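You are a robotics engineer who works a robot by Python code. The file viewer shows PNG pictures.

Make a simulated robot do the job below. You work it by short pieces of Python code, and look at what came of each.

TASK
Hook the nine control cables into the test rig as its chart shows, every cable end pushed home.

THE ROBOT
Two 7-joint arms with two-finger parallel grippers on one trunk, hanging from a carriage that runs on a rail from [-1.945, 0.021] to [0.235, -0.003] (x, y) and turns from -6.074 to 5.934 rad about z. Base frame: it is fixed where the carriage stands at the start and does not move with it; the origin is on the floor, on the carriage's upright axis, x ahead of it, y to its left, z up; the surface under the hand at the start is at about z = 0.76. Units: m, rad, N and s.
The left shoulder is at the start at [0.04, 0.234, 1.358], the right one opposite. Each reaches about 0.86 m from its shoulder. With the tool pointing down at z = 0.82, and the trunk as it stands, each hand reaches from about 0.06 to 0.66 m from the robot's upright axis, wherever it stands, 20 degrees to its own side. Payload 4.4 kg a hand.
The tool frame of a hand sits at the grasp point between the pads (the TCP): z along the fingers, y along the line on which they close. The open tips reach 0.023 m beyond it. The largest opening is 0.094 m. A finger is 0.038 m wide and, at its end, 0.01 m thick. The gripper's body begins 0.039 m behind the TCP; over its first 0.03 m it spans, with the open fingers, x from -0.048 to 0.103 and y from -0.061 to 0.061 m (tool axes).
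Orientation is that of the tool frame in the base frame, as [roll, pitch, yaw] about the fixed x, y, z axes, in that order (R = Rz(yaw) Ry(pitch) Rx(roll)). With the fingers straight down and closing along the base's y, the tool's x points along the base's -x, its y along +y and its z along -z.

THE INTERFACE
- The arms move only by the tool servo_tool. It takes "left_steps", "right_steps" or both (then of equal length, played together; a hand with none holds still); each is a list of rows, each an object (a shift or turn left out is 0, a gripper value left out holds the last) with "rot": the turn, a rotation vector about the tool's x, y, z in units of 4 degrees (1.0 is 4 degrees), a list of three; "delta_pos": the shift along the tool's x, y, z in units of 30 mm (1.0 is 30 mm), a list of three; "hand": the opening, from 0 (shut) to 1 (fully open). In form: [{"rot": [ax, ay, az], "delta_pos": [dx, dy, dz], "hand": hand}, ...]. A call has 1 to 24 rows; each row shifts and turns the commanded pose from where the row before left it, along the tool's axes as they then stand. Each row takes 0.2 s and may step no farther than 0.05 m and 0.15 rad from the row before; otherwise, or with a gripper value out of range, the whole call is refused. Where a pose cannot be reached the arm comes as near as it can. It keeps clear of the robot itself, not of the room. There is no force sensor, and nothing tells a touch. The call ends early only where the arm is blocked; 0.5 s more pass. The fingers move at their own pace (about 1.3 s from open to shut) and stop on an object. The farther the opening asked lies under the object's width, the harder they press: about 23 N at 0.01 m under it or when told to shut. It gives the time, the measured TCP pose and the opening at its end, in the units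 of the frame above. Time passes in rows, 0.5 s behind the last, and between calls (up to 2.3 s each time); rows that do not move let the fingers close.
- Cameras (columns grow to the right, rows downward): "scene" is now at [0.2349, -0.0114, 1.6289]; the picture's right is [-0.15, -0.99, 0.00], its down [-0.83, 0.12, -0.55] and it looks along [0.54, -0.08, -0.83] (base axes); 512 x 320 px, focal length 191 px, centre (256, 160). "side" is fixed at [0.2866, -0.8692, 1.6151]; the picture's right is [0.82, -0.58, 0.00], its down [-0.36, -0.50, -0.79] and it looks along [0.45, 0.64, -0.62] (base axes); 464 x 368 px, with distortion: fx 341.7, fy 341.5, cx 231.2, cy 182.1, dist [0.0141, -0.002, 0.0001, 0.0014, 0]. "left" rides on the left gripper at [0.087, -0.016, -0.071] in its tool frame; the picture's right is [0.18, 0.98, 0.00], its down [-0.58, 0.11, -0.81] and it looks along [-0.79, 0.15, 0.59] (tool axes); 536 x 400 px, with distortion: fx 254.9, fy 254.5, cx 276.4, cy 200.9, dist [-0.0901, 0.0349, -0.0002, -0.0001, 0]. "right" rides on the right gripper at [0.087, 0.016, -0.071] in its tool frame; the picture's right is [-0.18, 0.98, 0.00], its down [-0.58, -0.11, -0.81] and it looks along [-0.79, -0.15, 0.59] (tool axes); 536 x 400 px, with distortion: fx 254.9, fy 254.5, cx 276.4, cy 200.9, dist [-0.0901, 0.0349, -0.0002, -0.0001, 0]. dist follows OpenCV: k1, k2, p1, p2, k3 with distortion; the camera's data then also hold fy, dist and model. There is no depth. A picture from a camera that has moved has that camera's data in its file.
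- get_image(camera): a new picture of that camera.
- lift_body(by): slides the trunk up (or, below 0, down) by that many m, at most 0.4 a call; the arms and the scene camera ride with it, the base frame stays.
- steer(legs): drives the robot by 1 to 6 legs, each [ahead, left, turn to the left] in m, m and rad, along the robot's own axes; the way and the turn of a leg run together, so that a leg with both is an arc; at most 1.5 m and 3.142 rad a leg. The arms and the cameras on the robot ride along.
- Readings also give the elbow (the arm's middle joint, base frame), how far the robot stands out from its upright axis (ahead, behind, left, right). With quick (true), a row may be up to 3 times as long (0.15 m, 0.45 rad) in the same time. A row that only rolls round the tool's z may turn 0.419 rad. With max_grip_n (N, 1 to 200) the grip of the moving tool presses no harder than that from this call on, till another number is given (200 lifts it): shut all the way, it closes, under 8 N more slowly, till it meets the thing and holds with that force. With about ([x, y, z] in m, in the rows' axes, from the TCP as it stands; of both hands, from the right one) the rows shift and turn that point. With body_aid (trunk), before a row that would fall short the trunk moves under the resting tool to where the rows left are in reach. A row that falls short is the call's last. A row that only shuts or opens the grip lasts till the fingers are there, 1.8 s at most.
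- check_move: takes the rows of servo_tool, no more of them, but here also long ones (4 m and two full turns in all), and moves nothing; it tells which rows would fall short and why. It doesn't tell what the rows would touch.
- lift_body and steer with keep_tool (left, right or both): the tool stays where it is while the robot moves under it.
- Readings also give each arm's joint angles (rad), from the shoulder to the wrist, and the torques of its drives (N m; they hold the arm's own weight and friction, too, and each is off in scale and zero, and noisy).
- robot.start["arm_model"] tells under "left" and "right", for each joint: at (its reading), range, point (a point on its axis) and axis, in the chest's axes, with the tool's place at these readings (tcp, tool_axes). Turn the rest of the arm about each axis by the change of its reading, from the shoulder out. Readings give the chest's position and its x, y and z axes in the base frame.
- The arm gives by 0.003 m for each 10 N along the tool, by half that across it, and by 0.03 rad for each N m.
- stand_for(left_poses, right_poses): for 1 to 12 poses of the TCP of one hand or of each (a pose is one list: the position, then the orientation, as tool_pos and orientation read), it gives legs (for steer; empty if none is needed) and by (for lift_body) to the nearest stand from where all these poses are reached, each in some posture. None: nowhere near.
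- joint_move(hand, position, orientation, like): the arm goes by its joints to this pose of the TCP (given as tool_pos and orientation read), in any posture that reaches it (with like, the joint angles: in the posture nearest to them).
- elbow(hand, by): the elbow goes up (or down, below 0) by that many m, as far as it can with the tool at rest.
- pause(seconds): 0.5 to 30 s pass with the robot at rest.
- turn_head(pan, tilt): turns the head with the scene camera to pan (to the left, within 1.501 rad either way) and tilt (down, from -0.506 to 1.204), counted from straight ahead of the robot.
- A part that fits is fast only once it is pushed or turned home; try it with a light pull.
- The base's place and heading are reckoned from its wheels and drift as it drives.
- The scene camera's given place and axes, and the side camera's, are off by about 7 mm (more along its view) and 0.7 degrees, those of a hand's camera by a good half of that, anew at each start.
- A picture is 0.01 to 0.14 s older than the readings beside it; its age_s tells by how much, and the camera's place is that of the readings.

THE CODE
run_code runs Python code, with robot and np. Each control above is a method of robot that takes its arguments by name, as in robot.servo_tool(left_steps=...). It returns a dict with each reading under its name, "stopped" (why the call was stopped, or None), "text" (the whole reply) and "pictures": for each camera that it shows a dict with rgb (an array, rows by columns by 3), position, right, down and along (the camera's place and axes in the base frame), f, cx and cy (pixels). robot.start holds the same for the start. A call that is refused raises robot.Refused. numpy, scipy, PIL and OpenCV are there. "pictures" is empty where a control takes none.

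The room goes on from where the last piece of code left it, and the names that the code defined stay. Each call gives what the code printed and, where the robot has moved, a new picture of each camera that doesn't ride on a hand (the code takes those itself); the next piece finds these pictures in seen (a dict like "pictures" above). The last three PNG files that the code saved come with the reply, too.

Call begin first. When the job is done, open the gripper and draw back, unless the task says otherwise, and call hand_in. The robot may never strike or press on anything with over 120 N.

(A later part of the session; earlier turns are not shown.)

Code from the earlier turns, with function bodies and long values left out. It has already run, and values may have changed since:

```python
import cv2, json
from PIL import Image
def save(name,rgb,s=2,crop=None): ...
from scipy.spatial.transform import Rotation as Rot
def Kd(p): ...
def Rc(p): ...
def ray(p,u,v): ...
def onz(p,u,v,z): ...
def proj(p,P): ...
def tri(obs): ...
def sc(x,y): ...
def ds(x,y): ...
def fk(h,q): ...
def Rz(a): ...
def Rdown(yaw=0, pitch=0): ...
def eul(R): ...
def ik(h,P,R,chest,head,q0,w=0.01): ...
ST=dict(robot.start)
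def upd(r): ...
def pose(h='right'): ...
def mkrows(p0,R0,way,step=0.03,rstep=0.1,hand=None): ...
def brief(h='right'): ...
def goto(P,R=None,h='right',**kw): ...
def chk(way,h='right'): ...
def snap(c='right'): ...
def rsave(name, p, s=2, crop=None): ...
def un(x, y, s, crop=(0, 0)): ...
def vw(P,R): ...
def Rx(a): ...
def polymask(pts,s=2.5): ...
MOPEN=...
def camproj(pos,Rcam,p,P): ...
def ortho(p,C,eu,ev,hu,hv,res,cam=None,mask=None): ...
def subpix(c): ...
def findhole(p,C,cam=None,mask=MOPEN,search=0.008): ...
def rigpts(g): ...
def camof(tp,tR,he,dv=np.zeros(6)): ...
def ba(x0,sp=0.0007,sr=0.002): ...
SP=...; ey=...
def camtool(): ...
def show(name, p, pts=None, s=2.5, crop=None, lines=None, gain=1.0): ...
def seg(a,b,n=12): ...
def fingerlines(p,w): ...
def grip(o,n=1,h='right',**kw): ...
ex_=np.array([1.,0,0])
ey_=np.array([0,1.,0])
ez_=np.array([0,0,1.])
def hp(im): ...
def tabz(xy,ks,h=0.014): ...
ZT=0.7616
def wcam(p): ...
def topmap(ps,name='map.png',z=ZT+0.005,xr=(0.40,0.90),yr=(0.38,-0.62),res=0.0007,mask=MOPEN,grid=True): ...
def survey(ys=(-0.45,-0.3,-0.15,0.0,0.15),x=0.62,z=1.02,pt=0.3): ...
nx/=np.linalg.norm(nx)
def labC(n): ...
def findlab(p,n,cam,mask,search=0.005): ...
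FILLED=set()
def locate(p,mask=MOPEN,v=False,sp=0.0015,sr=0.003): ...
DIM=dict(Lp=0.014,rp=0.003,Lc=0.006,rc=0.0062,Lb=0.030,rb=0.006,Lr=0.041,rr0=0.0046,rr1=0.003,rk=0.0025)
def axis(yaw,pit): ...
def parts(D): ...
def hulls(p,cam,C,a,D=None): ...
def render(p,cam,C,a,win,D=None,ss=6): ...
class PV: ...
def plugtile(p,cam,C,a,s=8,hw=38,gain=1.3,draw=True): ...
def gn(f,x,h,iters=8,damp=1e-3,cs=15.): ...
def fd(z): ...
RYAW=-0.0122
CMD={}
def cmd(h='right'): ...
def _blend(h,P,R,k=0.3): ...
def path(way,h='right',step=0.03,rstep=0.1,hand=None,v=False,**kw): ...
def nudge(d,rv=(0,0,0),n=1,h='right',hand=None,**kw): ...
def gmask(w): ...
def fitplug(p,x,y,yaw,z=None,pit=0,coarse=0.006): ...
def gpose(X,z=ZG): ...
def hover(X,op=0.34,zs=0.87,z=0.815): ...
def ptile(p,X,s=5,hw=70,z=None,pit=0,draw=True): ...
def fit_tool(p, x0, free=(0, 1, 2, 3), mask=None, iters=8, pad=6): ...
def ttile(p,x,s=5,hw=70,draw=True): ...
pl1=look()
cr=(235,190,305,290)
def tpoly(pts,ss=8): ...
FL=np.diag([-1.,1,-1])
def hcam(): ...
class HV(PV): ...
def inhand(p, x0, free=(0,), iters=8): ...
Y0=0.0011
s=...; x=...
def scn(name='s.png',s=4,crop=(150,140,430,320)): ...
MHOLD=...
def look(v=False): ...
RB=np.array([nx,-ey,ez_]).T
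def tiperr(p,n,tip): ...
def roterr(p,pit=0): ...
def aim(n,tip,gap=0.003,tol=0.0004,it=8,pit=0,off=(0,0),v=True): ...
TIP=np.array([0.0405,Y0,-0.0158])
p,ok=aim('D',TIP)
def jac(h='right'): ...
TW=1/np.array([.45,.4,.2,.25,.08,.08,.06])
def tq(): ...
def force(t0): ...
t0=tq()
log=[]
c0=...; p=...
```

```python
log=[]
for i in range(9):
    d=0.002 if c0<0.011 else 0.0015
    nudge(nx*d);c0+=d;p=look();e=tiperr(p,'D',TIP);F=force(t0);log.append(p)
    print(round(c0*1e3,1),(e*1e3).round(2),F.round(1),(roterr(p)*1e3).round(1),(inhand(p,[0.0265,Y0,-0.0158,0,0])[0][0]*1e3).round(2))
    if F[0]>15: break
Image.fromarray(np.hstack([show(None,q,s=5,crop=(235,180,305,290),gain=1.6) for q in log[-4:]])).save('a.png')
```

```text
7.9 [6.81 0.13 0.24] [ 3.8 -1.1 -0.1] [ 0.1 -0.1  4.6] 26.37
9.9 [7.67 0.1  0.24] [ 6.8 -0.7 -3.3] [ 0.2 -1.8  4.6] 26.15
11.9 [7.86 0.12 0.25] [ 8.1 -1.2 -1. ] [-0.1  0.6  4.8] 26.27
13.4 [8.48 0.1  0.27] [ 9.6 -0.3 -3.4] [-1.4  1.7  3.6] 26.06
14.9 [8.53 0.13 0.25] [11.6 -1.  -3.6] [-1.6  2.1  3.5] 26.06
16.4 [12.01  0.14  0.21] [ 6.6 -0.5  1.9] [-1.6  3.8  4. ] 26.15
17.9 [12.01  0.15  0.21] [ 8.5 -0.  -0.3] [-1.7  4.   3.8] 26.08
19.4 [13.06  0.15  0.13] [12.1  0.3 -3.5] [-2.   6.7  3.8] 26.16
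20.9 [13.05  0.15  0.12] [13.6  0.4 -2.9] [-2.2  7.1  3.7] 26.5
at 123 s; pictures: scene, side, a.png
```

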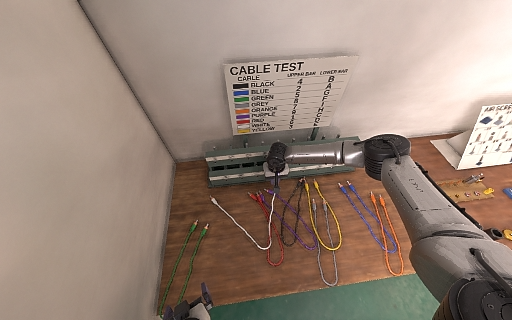

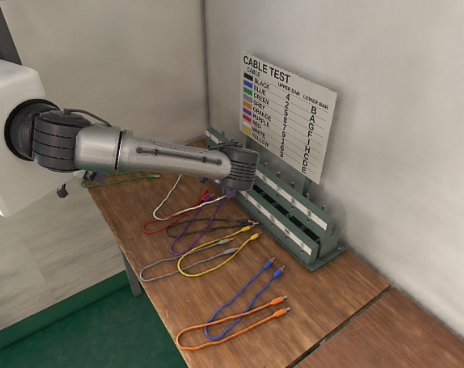

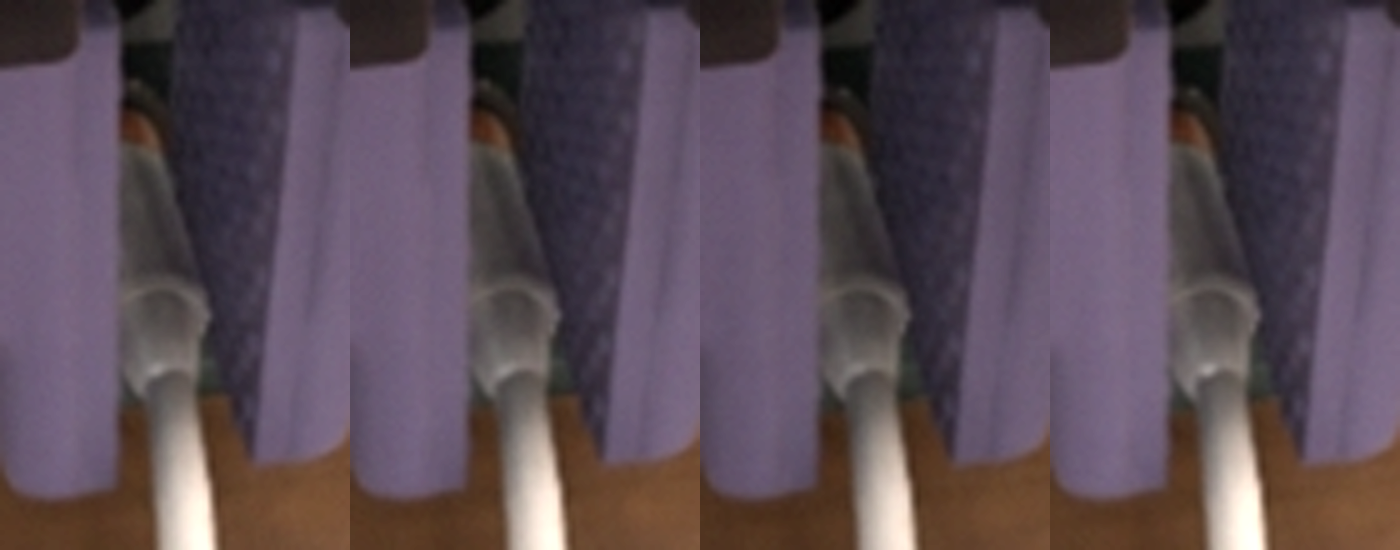

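```python
for i in range(4):
    d=0.0015
    nudge(nx*d);c0+=d;p=look();e=tiperr(p,'D',TIP);F=force(t0);log.append(p)
    print(round(c0*1e3,1),(e*1e3).round(2),F.round(1),(roterr(p)*1e3).round(1),(inhand(p,[0.0265,Y0,-0.0158,0,0])[0][0]*1e3).round(2),tq()-t0)
    if F[0]>21: break
```

```text
22.4 [13.16  0.19 -0.11] [17.7  0.2 -5.8] [-2.5 11.2  4.1] 27.16 [ 5.05  2.4   1.84 -5.97 -2.25 -1.26 -0.06]
23.9 [13.18  0.19 -0.2 ] [20.7  0.4 -7.5] [-2.6 12.1  4.1] 27.16 [ 5.91  2.6   1.81 -6.59 -2.73 -1.5  -0.03]
25.4 [13.57  0.18 -0.77] [21.7  0.1 -5.7] [-3.  16.8  5.1] 26.59 [ 7.16  3.11  2.48 -6.86 -2.87 -1.55 -0.08]
at 124 s; pictures: scene, side
```

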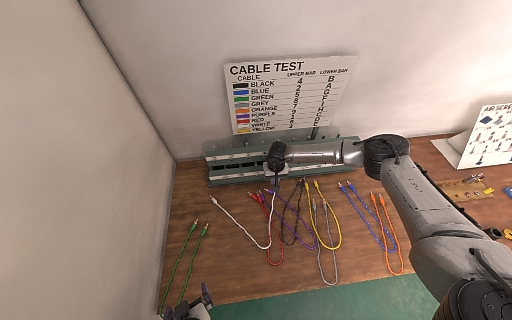

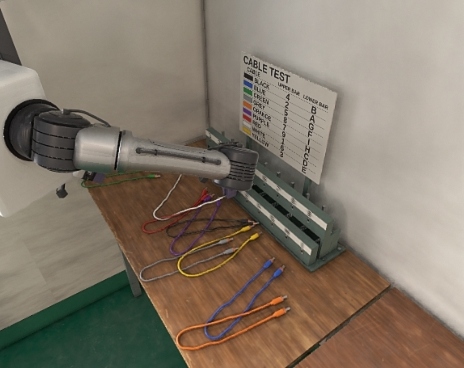

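```python
nudge(-nx*0.0115,n=2);p=look();print((tiperr(p,'D',TIP)*1e3).round(2),force(t0).round(1))
grip(0.34,2);FILLED.add('D')
iv=[look(True)]
P0,R0=cmd()
nudge((0,0,0.035),n=3);iv.append(look(True))
goto((0.83,-0.10,0.87),Rdown(0.9),hand=0.8);iv.append(look(True))
goto((0.825,-0.07,0.875),Rdown(-0.9),hand=0.8);iv.append(look(True))
def fitseated(ps,n):
    x=np.r_[SP[n]-nx*0.0005,RYAW,0]
    for it in range(2):
        l=[PV(p,p['cam'],x[:3],axis(*x[3:]),p['mask'],pad=4) for p in ps]
        x,r=gn(lambda x:np.concatenate([v.res(x[:3],axis(*x[3:]),dict(DIM,Lp=0.0011)) for v in l if v.ok]),x,[3e-4]*3+[0.02]*2)
    return x,RB.T@(x[:3]-SP[n]),r.std()
x,e,s=fitseated(iv,'D');print(e*1e3,x[3:],s)
Image.fromarray(np.vstack([np.hstack([plugtile(p,p['cam'],x[:3],axis(*x[3:]),5,38,draw=d,gain=1.6) for p in iv]) for d in (False,True)])).save('a.png')
```

```text
[13.79  0.15 -0.88] [1.  0.4 5.8]
loc C LF F G 7 rms 0.05 dv [-1.9  0.1 -0.1  0.   0.7  0.2] sd [0.11 0.1  0.1 ]
loc B LC C LF F G L3 3 L7 7 rms 0.07 dv [-1.4 -1.5 -0.5 -0.8 -0.8  0.7] sd [0.04 0.06 0.05]
SHORT t: 129.2
left_tool_pos: [0.4473, 0.2468, 0.8698]
left_orientation: [-3.138, 0.694, -2.729]
left_grip_width: 0.094
left_joint angles: [-0.358, 0.265, -0.522, 2.386, -0.333, -1.353, 0.562]
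left_joint torques: [1.51, 0.13, 1.13, 9.37, -0.18, 0.76, -0.12]
left_elbow: [0.0448, 0.2626, 0.9076]
right_tool_pos: [0.821, -0.1093, 0.8649]
right_orientation: [3.126, -0.024, -2.265]
right_grip_width: 0.0736
right_joint angles: [1.218, 0.922, -1.721, 1.607, -1.796, 1.168, -2.862]
right_joint torques: [30.46, 0.1, 14.91, -0.82, -2.11, -2.55, -0.62]
right_elbow: [0.6832, -0.3648, 1.1645]
right joints allow a turn about the tool's z of: [5.934, -0.175]
trunk travel left (down, up): [-0.395, 0.375]
robot x, y, heading: [0.2262, -0.0071, 0.406]
stands out: [0.561, 0.147, 0.39, 0.589]
chest position: [0.2254, -0.004, 1.2581]
chest axes: [[0.9167, 0.3995, -0.0032], [-0.3995, 0.9167, -0.0005], [0.0027, 0.0017, 1.0]]
head pan, tilt: [-0.55, 0.951]
Traceback (most recent call last):
  File "code36", line 7, in <module>
    goto((0.83,-0.10,0.87),Rdown(0.9),hand=0.8);iv.append(look(True))
    ~~~~^^^^^^^^^^^^^^^^^^^^^^^^^^^^^^^^^^^^^^^
  File "code5", line 34, in goto
    def goto(P,R=None,h='right',**kw): return path([(P,R)],h,**kw)
                                              ~~~~^^^^^^^^^^^^^^^^
  File "code25", line 19, in path
    if np.linalg.norm(pose(h)[0]-way[-1][0])>0.008: print('SHORT',r['text']);raise Exception('short')
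                                                                             ^^^^^^^^^^^^^^^^^^^^^^^^
Exception: short
at 129 s; pictures: scene, side
```

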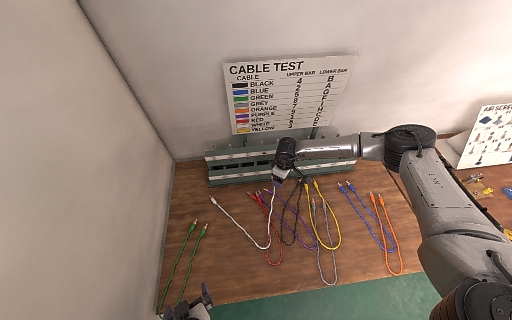

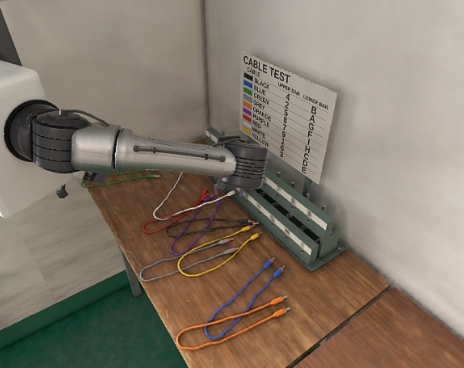

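```python
print(cmd())
upd(robot.servo_tool(right_steps=mkrows(*pose(),[(pose()[0]+[-0.035,-0.012,0.006],None)],step=0.02)));CMD.clear()
print(brief(),tq())
iv.append(look(True))
show('b.png',iv[-1],s=2,gain=1.3);
```

```text
(array([ 0.821 , -0.1093,  0.8649]), array([[-0.6396, -0.7682, -0.0273],
       [-0.7683,  0.64  , -0.0085],
       [ 0.024 ,  0.0156, -0.9996]]))
t=130.5 right p=[ 0.7962 -0.1129  0.8749] e=[ 3.14   0.004 -2.244] w=0.075 q=[ 1.22  0.99 -1.73  1.75 -1.86  1.16 -2.79] el=[ 0.674 -0.385  1.17 ] out=[0.53, 0.143, 0.391, 0.605] cz=1.2576 stop=None [18.56  5.13  7.76  1.28 -0.19  0.02  0.15]
loc C LD F 6 rms 0.04 dv [ 1.2 -1.3 -1.   4.   0.3  2.2] sd [0.16 0.15 0.21]
at 130 s; pictures: scene, side, b.png
```

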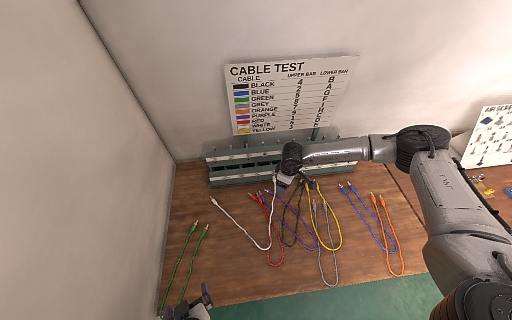

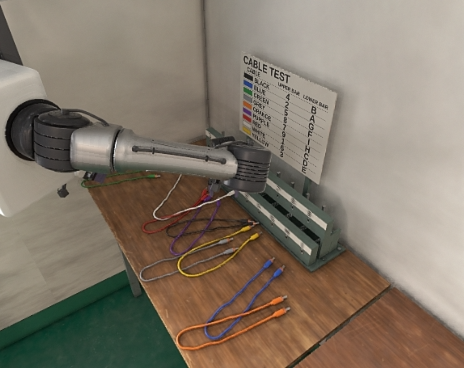

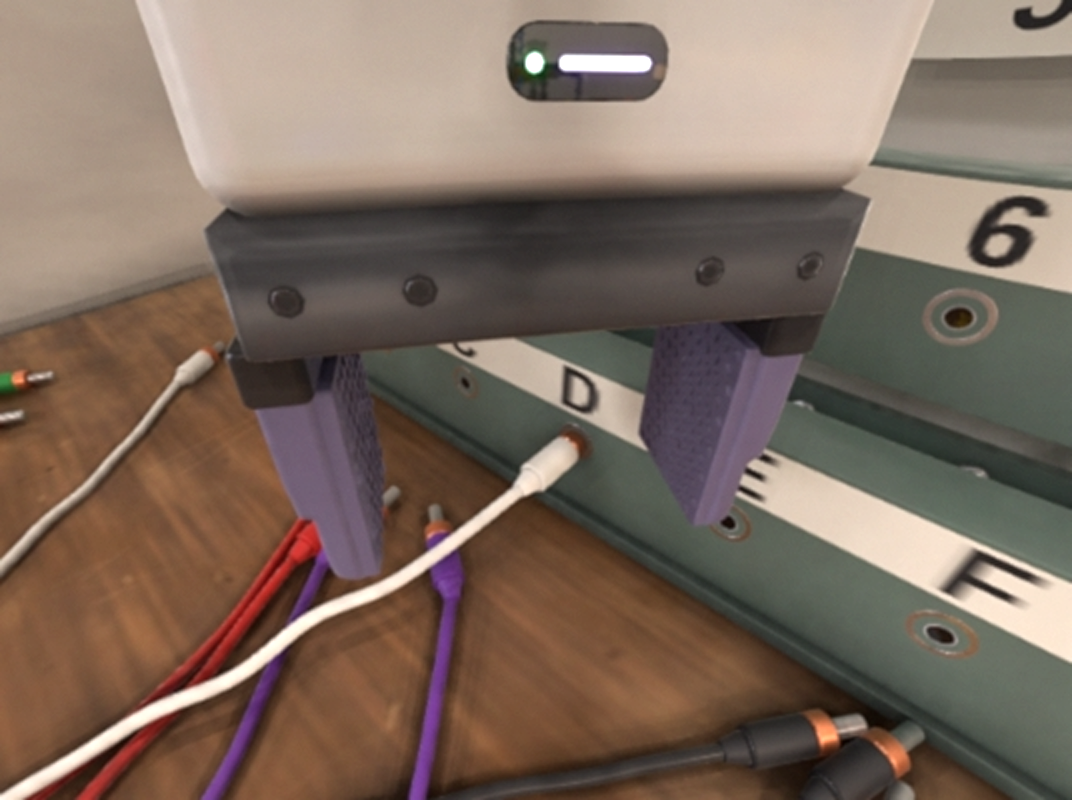

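```python
def _box(x,y,z,n=(3,3,3)): return np.array([[a,b,c] for a in np.linspace(*x,n[0]) for b in np.linspace(*y,n[1]) for c in np.linspace(*z,n[2])])
def hpts(w):
    f=[_box((-.019,.019),(s*w/2,s*(w/2+.011)),(0.004,.0214),(3,2,3)) for s in(1,-1)]+[_box((-.019,.019),(s*w/2,s*(w/2+.017)),(-.039,.004),(3,2,6)) for s in(1,-1)]
    return np.vstack(f+[_box((-.048,.03),(-.061,.061),(-.14,-.039),(3,3,10)),_box((.03,.115),(-.03,.05),(-.12,-.042),(3,2,3))])
def clear(P,R,w):
    Q=hpts(w)@R.T+P;L=(Q-SP['E'])@RB   # rig axes from socket E
    iny=np.abs(L[:,1])<0.345
    lo=np.where(iny,np.maximum(-L[:,0],Q[:,2]-0.853),1);up=np.where(iny,np.maximum(0.045-L[:,0],Q[:,2]-0.935),1)
    return dict(lo=lo.min(),up=up.min(),tab=Q[:,2].min()-ZT+0.002,wall=0.395-Q[:,1].max(),chart=0.975-Q[:,0].max())
_path0=path
def path(way,h='right',hand=None,margin=0.0015,**kw):
    if h=='right':
        p0,R0=cmd(h);w=max(ST['right_grip_width'],0.094*(hand or 0));c0=clear(p0,R0,w)
        for P,R in way:
            R=R0 if R is None else R;rv=Rot.from_matrix(R0.T@R).as_rotvec()
            for t in np.linspace(0.05,1,20):
                c=clear(p0+(np.array(P)-p0)*t,R0@Rot.from_rotvec(rv*t).as_matrix(),w)
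                bad={k:round(v,4) for k,v in c.items() if v<margin and v<c0[k]-1e-4}
                if bad: raise Exception(f'clearance {bad} on the way to {P}')
            p0,R0=np.array(P,float),R
    return _path0(way,h,hand=hand,**kw)
def fitseated(ps,n):
    x=np.r_[SP[n]-nx*0.0005,RYAW,0]
    for it in range(2):
        l=[PV(p,p['cam'],x[:3],axis(*x[3:]),p['mask'],pad=4) for p in ps]
        x,r=gn(lambda x:np.concatenate([v.res(x[:3],axis(*x[3:]),dict(DIM,Lp=0.0011)) for v in l if v.ok]),x,[3e-4]*3+[0.02]*2)
    return x,RB.T@(x[:3]-SP[n]),r.std()
goto((0.80,-0.06,0.885),Rdown(-0.8));iv.append(look(True))
x,e,s=fitseated(iv,'D');print(e*1e3,x[3:],s)
Image.fromarray(np.vstack([np.hstack([plugtile(p,p['cam'],x[:3],axis(*x[3:]),6,30,draw=d,gain=1.4) for p in iv]) for d in (False,True)])).save('a.png')
goto((0.74,-0.06,0.98),Rdown(0),hand=1.0)
def survey(ys=(0.15,0.0,-0.15,-0.3,-0.45),x=0.60,z=1.02,pt=0.42,name='map.png'):
    ps=[]
    if abs(cmd()[0][1]-ys[0])>abs(cmd()[0][1]-ys[-1]): ys=ys[::-1]
    p0,R0=cmd()
    if p0[2]<0.95: goto((min(p0[0],0.8),p0[1],0.97))
    for y in ys:
        goto((x,y,z),Rdown(0,pt),step=0.045,hand=1.0);ps.append(snap())
    topmap(ps,name,xr=(0.42,0.90));return ps
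ps=survey();print(brief())
```

```text
loc C E rms 0.02 dv [-0.5  1.6 -1.5 -2.1  0.5  6.7] sd [0.39 0.32 0.46]
[-0.2102  0.0028 -0.2183] [-0.0164  0.0233] 10.448329806856885
t=144.6 right p=[ 0.5967 -0.4497  1.0199] e=[ 3.139 -0.417  3.139] w=0.0939 q=[ 1.13  2.   -1.58  2.11 -1.42  1.49 -2.67] el=[ 0.394 -0.571  1.306] out=[0.333, 0.15, 0.391, 0.657] cz=1.2555 stop=None
at 145 s; pictures: scene, side, a.png, map.png
```

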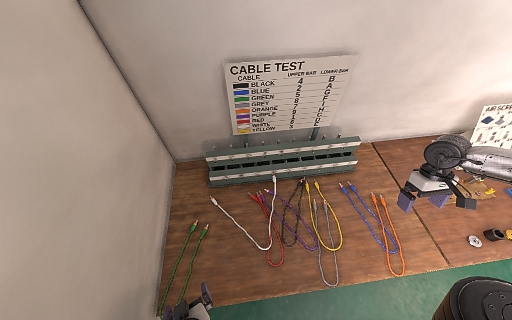

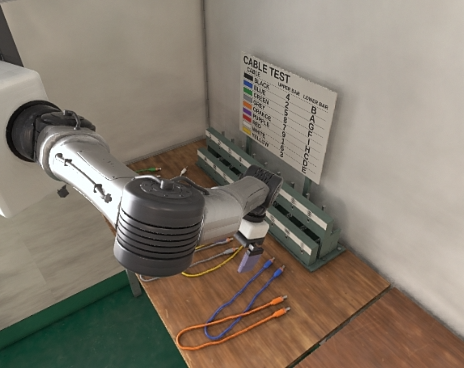

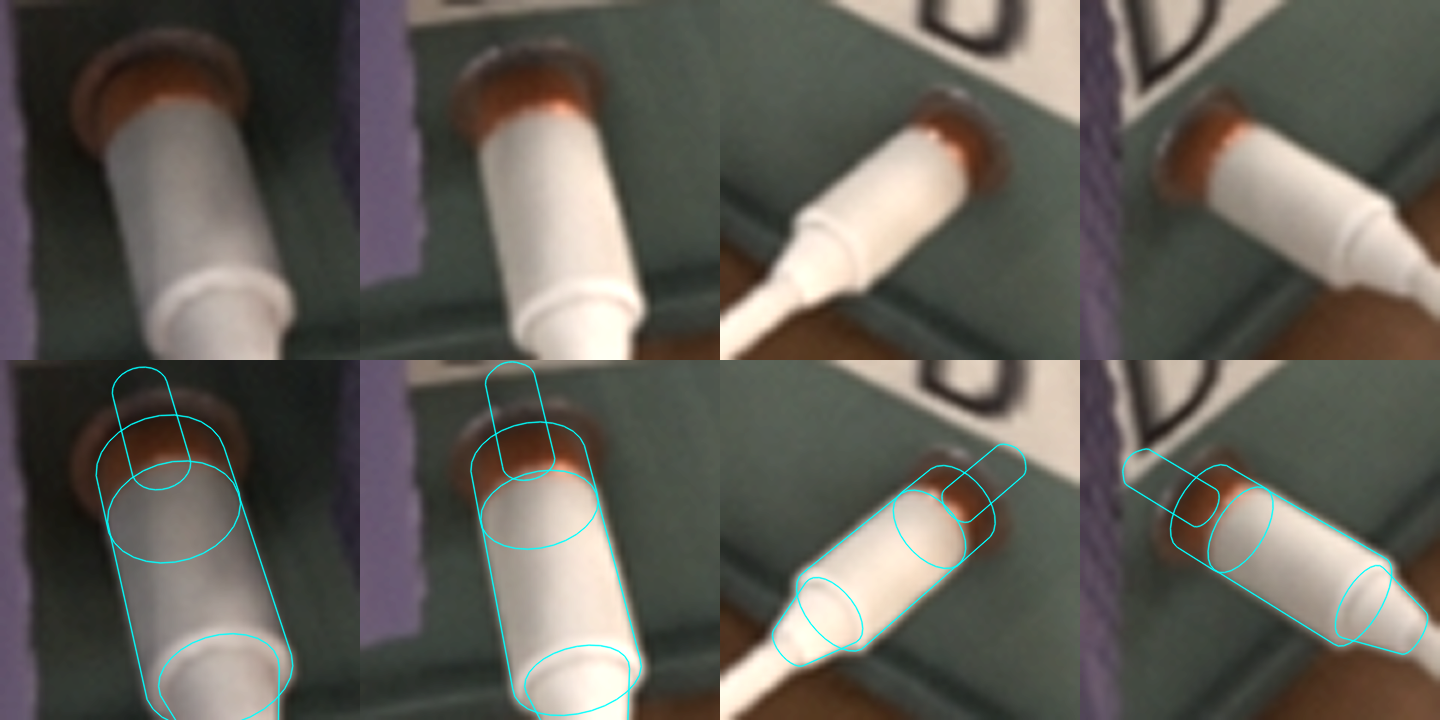

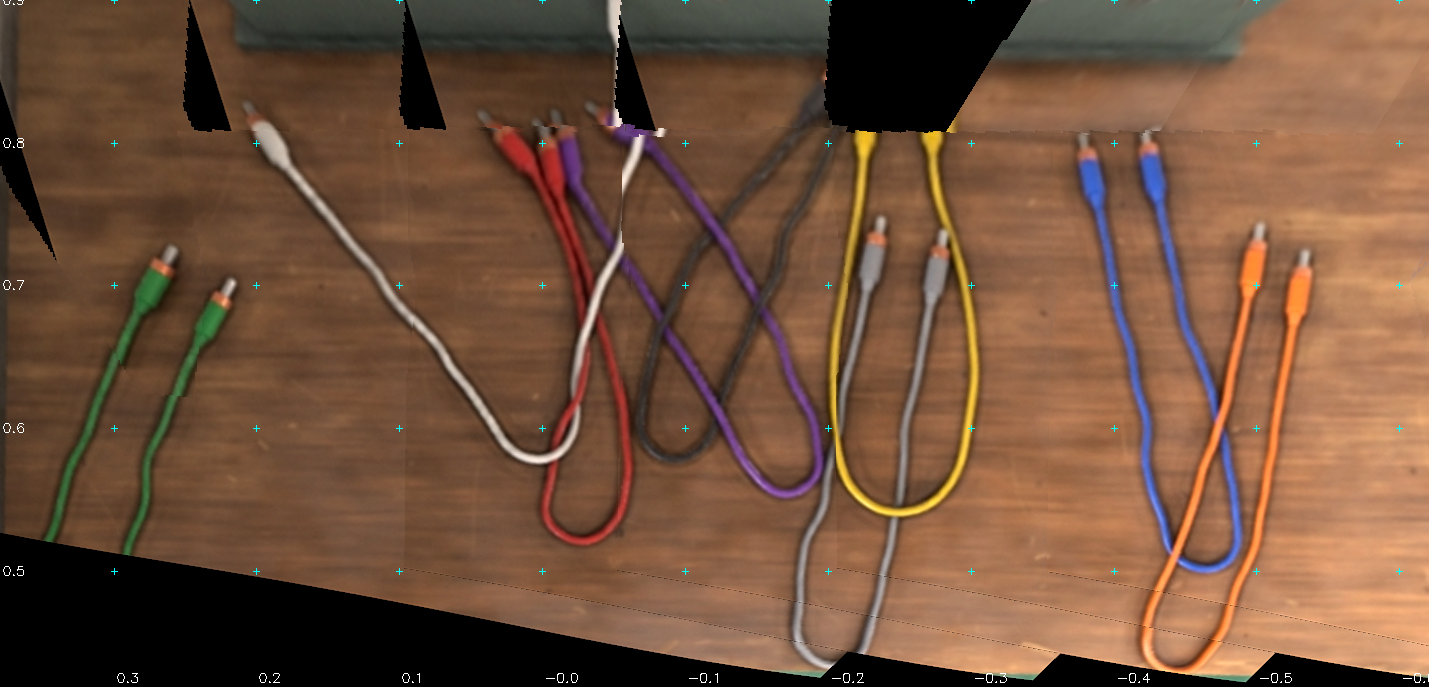

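```python
def locmap(ps,c,half=(0.12,0.09),res=0.00022,z=None,name='m.png',feet=(),step=0.02,gain=1.35):
    z=ZT+0.003 if z is None else z;C=np.array([c[0],c[1],z]);out=None
    for p in ps:
        im,ok=ortho(p,C,-ey_,-ex_,half[0],half[1],res,wcam(p),p.get('mask',MOPEN))
        if out is None: out=im*ok[...,None];have=ok>0
        else: m=(ok>0)&~have;out[m]=im[m];have|=m
    out=np.clip(out*gain,0,255).astype(np.uint8);H,W=have.shape
    T=lambda x,y:(int(round((C[1]-y)/res+(W-1)/2)),int(round((C[0]-x)/res+(H-1)/2)))
    xs=np.arange(np.ceil((c[0]-half[1])/step),np.floor((c[0]+half[1])/step)+1)*step;ys=np.arange(np.ceil((c[1]-half[0])/step),np.floor((c[1]+half[0])/step)+1)*step
    for x in xs:
        cv2.putText(out,f"{x:.2f}",(2,T(x,0)[1]+4),0,0.45,(255,255,255),1)
        for y in ys: cv2.circle(out,T(x,y),1,(0,255,255),-1)
    for y in ys: cv2.putText(out,f"{y:.2f}",(T(0,y)[0]-20,H-5),0,0.45,(255,255,255),1)
    for (x,y,yw,w) in feet:
        a=axis(yw,0)[:2];n=np.array([-a[1],a[0]])
        for s in(1,-1):
            q=[np.array([x,y])+a*i+n*s*j for i,j in[(-.019,w/2),(.019,w/2),(.019,w/2+.0105),(-.019,w/2+.0105)]]
            cv2.polylines(out,[np.array([T(*k) for k in q])],True,(0,255,0),1,cv2.LINE_AA)
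    if name: Image.fromarray(out).save(name)
    return out
def lookat(x,y,h=0.2,pt=0.35,yaw=0.0):
    # camera h above the table, spot seen 66 deg below the tool's level
    R=Rdown(yaw,pt);a=axis(yaw,0);ang=np.radians(58)+pt
    camp=np.array([x,y,ZT+h])-a*h/np.tan(ang);P=camp-R@camtool()[0]
    p0,_=cmd()
    if p0[2]<P[2]-0.02: goto((p0[0],p0[1],P[2]))
    goto(P,R,hand=1.0,step=0.04)
    return look()
goto((0.58,-0.3,0.98),Rdown(0,0.3))
m1=lookat(0.60,-0.15,0.22);print(brief())
locmap([m1],(0.61,-0.14),(0.13,0.10),feet=[(0.578,-0.143,0.62,0.016)]);
```

```text
t=148.0 right p=[ 0.6085 -0.1697  0.877 ] e=[-3.136 -0.347  3.138] w=0.0939 q=[ 1.03  1.21 -1.72  2.17 -1.77  1.21 -1.77] el=[ 0.618 -0.457  1.17 ] out=[0.395, 0.144, 0.391, 0.646] cz=1.2602 stop=None
at 148 s; pictures: scene, side, m.png
```

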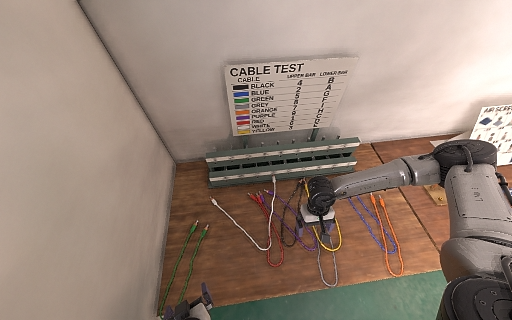

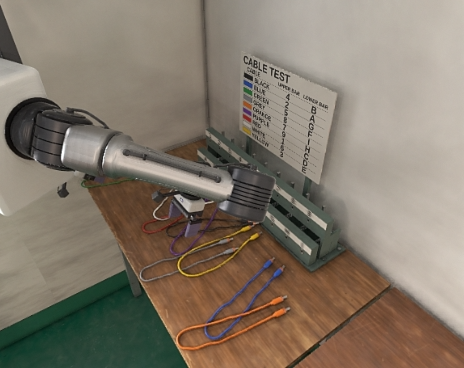

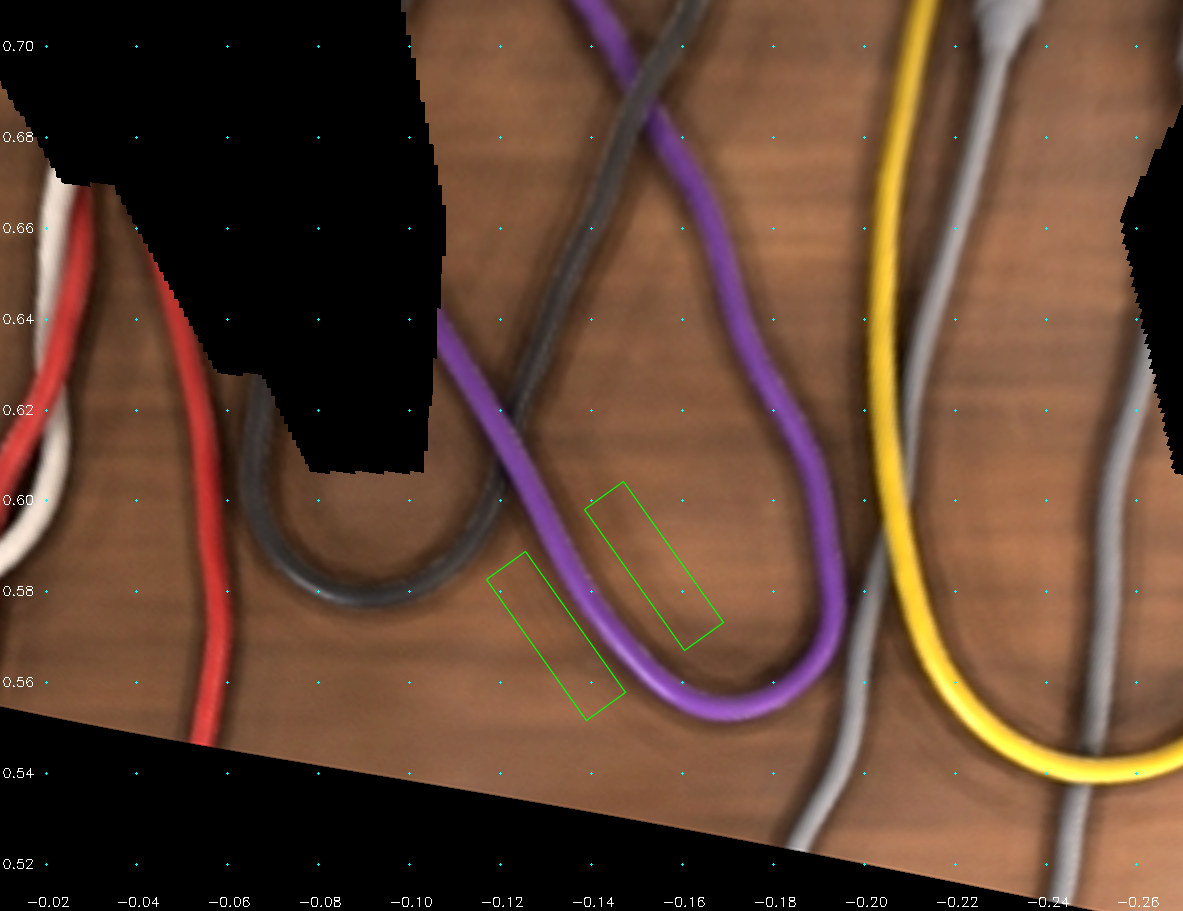

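```python
def grab(x,y,yaw,w=0.018,zs=0.87,z=0.7832,pre=True):
    p0,R0=cmd();o=w/0.094
    path([((p0[0],p0[1],max(p0[2],zs)),None),((x,y,zs),Rdown(yaw))],hand=o)
    path([((x,y,0.80),None)],hand=o,step=0.02);p=look()
    path([((x,y,z),None)],hand=o,step=0.005,margin=-0.002)
    print('grip',grip(0,2),pose()[0]);return p
def two(name='s.png',c1=(150,110,430,320),c2=(70,90,350,368)):
    a=snap('scene')['rgb'][c1[1]:c1[3],c1[0]:c1[2]];b=snap('side')['rgb'][c2[1]:c2[3],c2[0]:c2[2]]
    H=720;f=lambda im:cv2.resize(im,(int(im.shape[1]*H/im.shape[0]),H),interpolation=cv2.INTER_CUBIC)
    Image.fromarray(np.hstack([f(a),f(b)])).save(name)
p=grab(0.576,-0.1425,0.6)
path([((0.555,-0.155,0.86),None),((0.54,-0.17,0.95),Rdown(0.5))],step=0.015,v=True)
p=look();show('b.png',p,s=2);two()
```

```text
grip 0.0041 [ 0.5756 -0.143   0.7831]
SHORT t: 156.8
left_tool_pos: [0.4494, 0.249, 0.8705]
left_orientation: [-3.137, 0.699, -2.731]
left_grip_width: 0.094
left_joint angles: [-0.358, 0.265, -0.522, 2.382, -0.333, -1.347, 0.564]
left_joint torques: [1.53, -0.47, 1.18, 9.71, -0.21, 0.58, -0.13]
left_elbow: [0.0449, 0.2674, 0.9089]
right_tool_pos: [0.5502, -0.1632, 0.8947]
right_orientation: [-3.14, -0.002, -2.574]
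right_grip_width: 0.0041
right_joint angles: [1.002, 1.223, -1.841, 2.508, -2.361, 1.295, -1.868]
right_joint torques: [9.6, 6.63, 4.63, 4.2, -0.18, -0.06, 0.03]
right_elbow: [0.612, -0.4666, 1.1692]
right hand out of reach, approached as far as the arm can: row 9 (row 9: joint 4 at its end (1 is at the shoulder); short by 0.005 m and 0.0 rad)
right joints allow a turn about the tool's z of: [5.061, -1.222]
trunk travel left (down, up): [-0.395, 0.375]
robot x, y, heading: [0.2263, -0.0071, 0.408]
stands out: [0.332, 0.143, 0.391, 0.643]
chest position: [0.2291, -0.0028, 1.2578]
chest axes: [[0.9166, 0.3998, 0.0], [-0.3998, 0.9166, -0.0001], [0.0, 0.0001, 1.0]]
head pan, tilt: [-0.55, 0.951]
Traceback (most recent call last):
  File "code40", line 13, in <module>
    path([((0.555,-0.155,0.86),None),((0.54,-0.17,0.95),Rdown(0.5))],step=0.015,v=True)
    ~~~~^^^^^^^^^^^^^^^^^^^^^^^^^^^^^^^^^^^^^^^^^^^^^^^^^^^^^^^^^^^^^^^^^^^^^^^^^^^^^^^
  File "code38", line 22, in path
    return _path0(way,h,hand=hand,**kw)
  File "code25", line 19, in path
    if np.linalg.norm(pose(h)[0]-way[-1][0])>0.008: print('SHORT',r['text']);raise Exception('short')
                                                                             ^^^^^^^^^^^^^^^^^^^^^^^^
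Exception: short
at 157 s; pictures: scene, side
```

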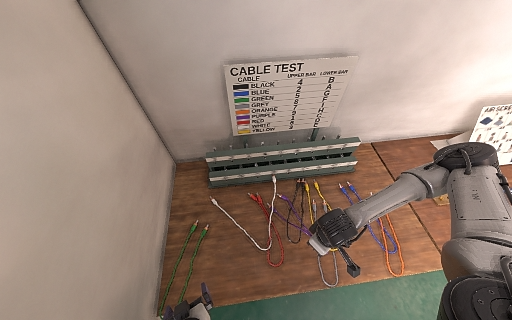

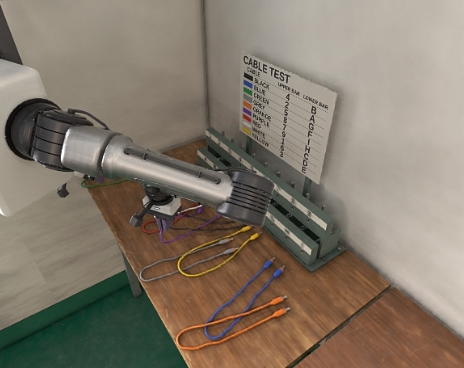

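```python
def lift(by):
    r=upd(robot.lift_body(by=by));CMD.clear();print(brief());return r
lift(0.1)
p=look();show('b.png',p,s=2);two()
```

```text
t=158.8 right p=[ 0.5518 -0.163   0.9937] e=[-3.14  -0.003 -2.574] w=0.0041 q=[ 1.02  1.22 -1.86  2.51 -2.36  1.29 -1.86] el=[ 0.612 -0.463  1.27 ] out=[0.332, 0.143, 0.392, 0.643] cz=1.3577 stop=None
at 159 s; pictures: scene, side, b.png, s.png
```

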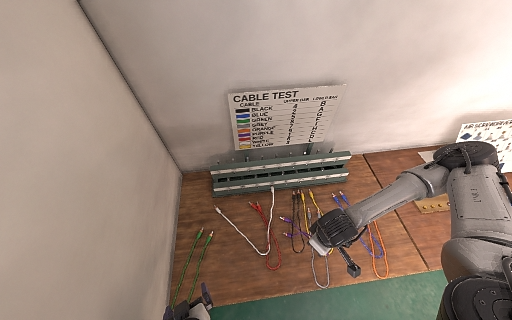

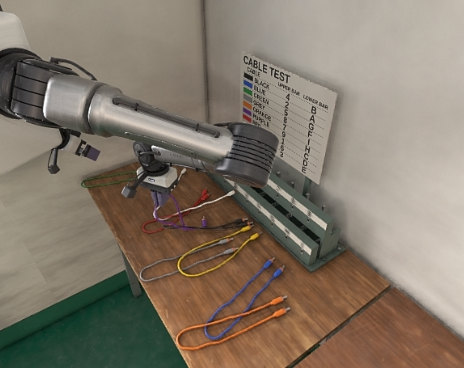

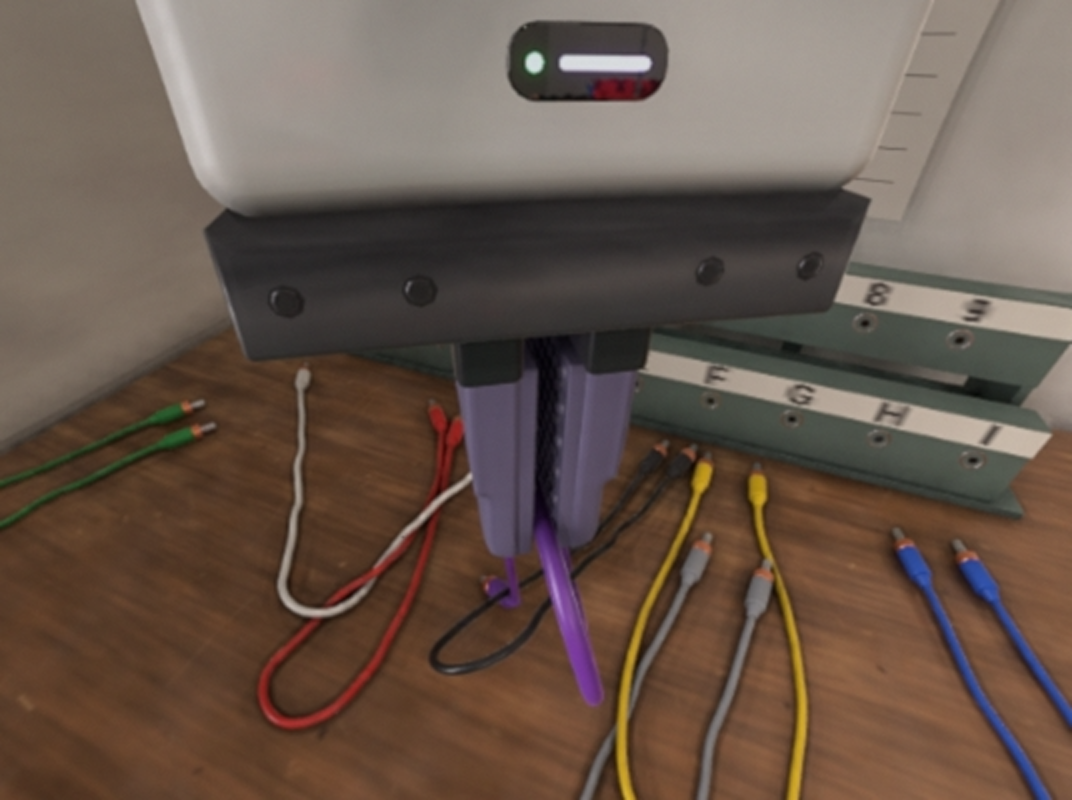

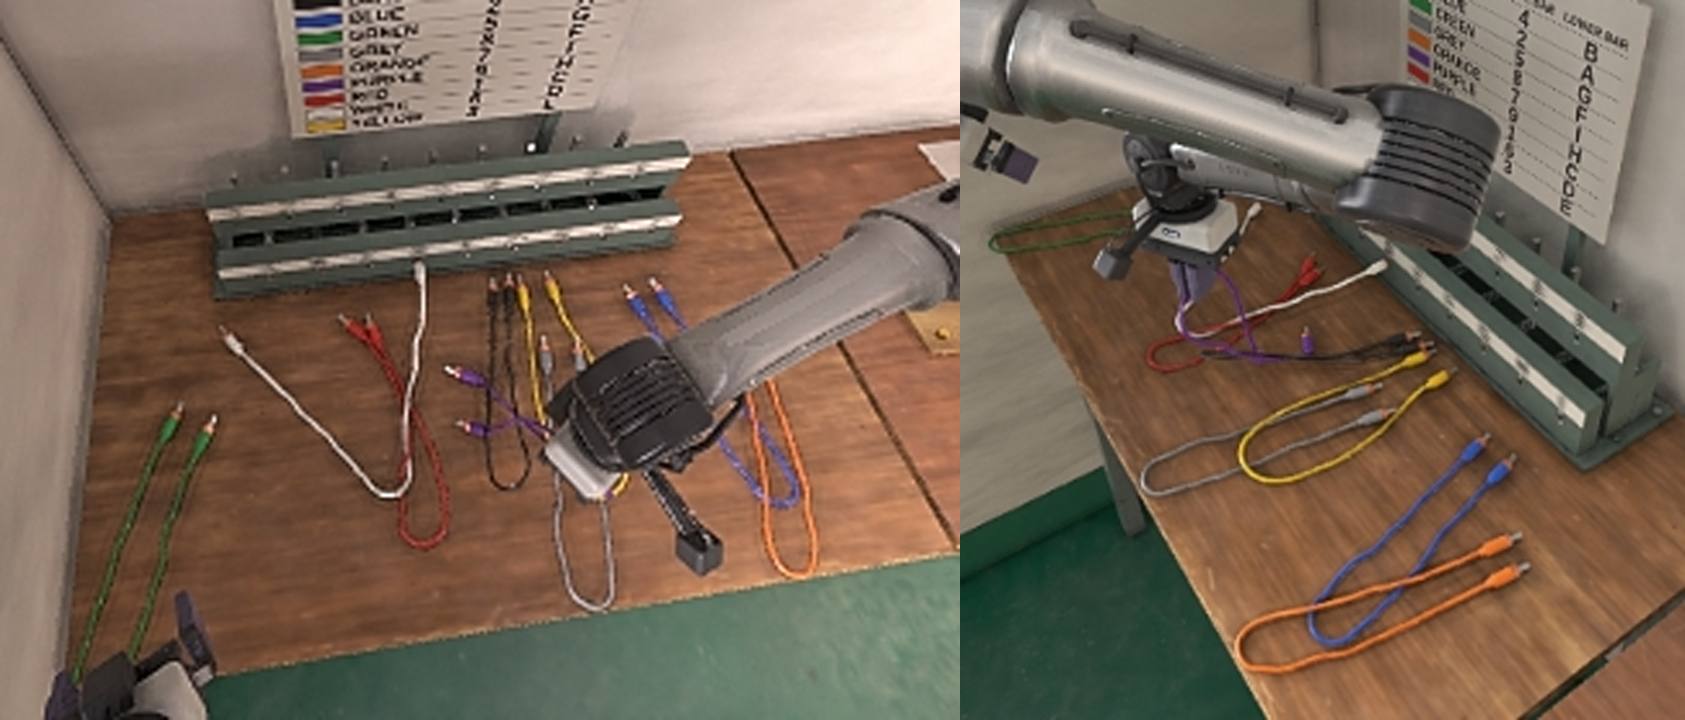

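```python
goto((0.575,-0.17,1.0),None,step=0.015)
lift(0.1)
p=look();show('b.png',p,s=2);two()
```

```text
t=161.8 right p=[ 0.5737 -0.1686  1.1016] e=[-3.14  -0.003 -2.574] w=0.0041 q=[ 1.06  1.26 -1.84  2.47 -2.28  1.26 -1.95] el=[ 0.61  -0.47   1.379] out=[0.332, 0.143, 0.392, 0.65] cz=1.4567 stop=None
at 164 s; pictures: scene, side, b.png, s.png
```

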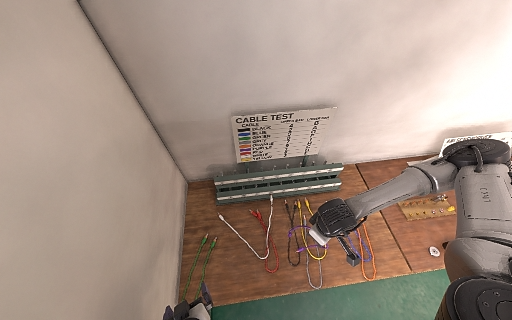

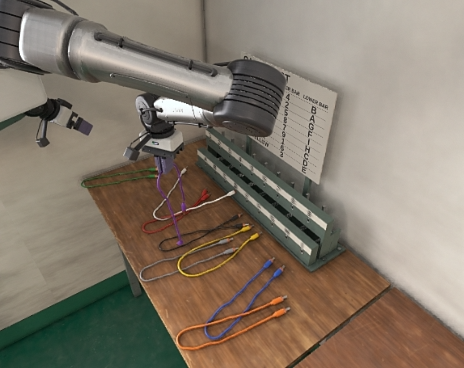

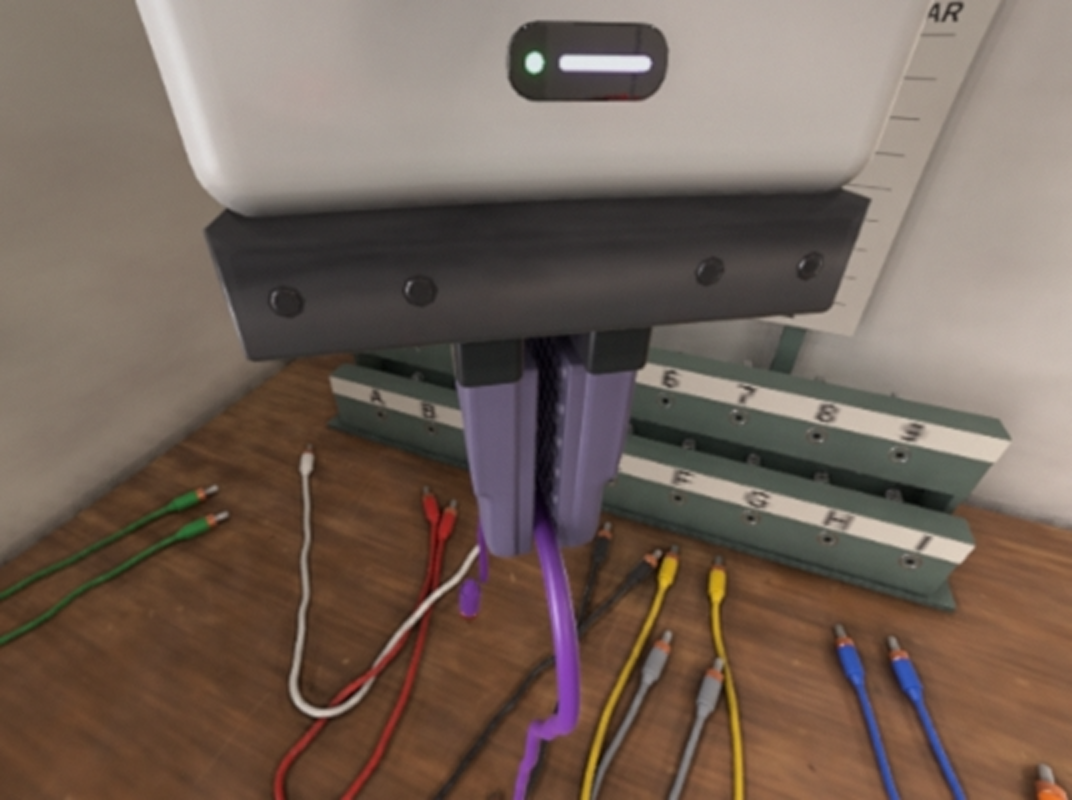

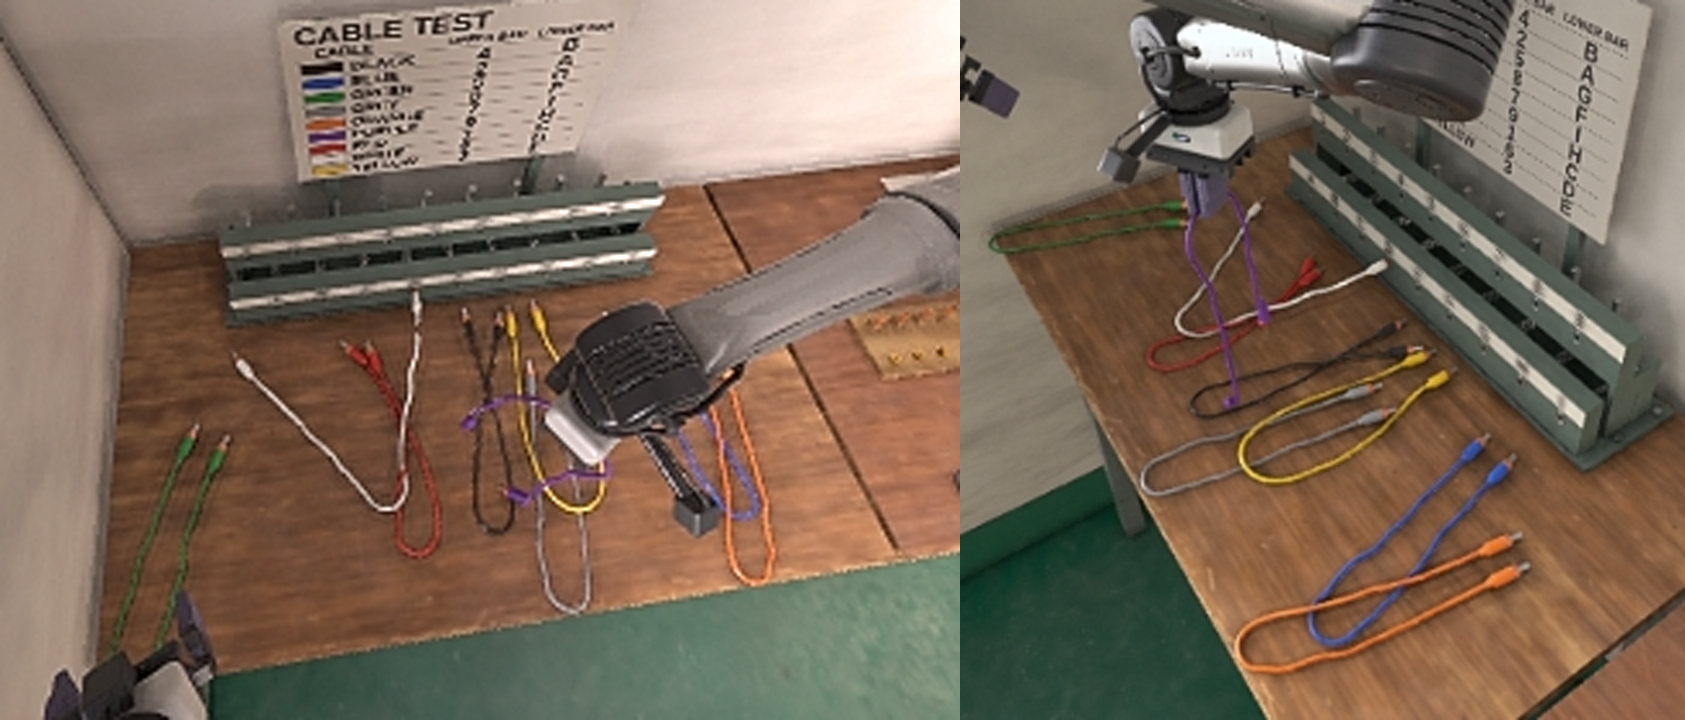

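```python
way=[((0.60,-0.19,1.14),Rdown(0.45)),((0.745,-0.325,1.14),Rdown(0.1))]
print(chk(way)['text'])
path(way,step=0.015,v=True);upd(robot.pause(seconds=1.0))
path([((0.745,-0.325,1.09),None),((0.70,-0.328,1.03),None),((0.66,-0.33,0.98),None)],step=0.012,v=True)
p=look();show('b.png',p,s=2);two()
```

```text
every row is in reach
t=170.8 right p=[ 0.7456 -0.3245  1.1396] e=[ 3.136 -0.002 -3.04 ] w=0.0041 q=[ 1.16  1.57 -1.64  1.99 -1.77  1.14 -2.36] el=[ 0.536 -0.532  1.441] out=[0.398, 0.143, 0.392, 0.675] cz=1.4568 stop=None
t=176.4 right p=[ 0.6605 -0.3302  0.9795] e=[ 3.138 -0.002 -3.042] w=0.0041 q=[ 0.94  1.42 -1.94  1.92 -2.15  0.72 -2.04] el=[ 0.564 -0.511  1.397] out=[0.332, 0.143, 0.391, 0.67] cz=1.4566 stop=None
at 178 s; pictures: scene, side, b.png, s.png
```

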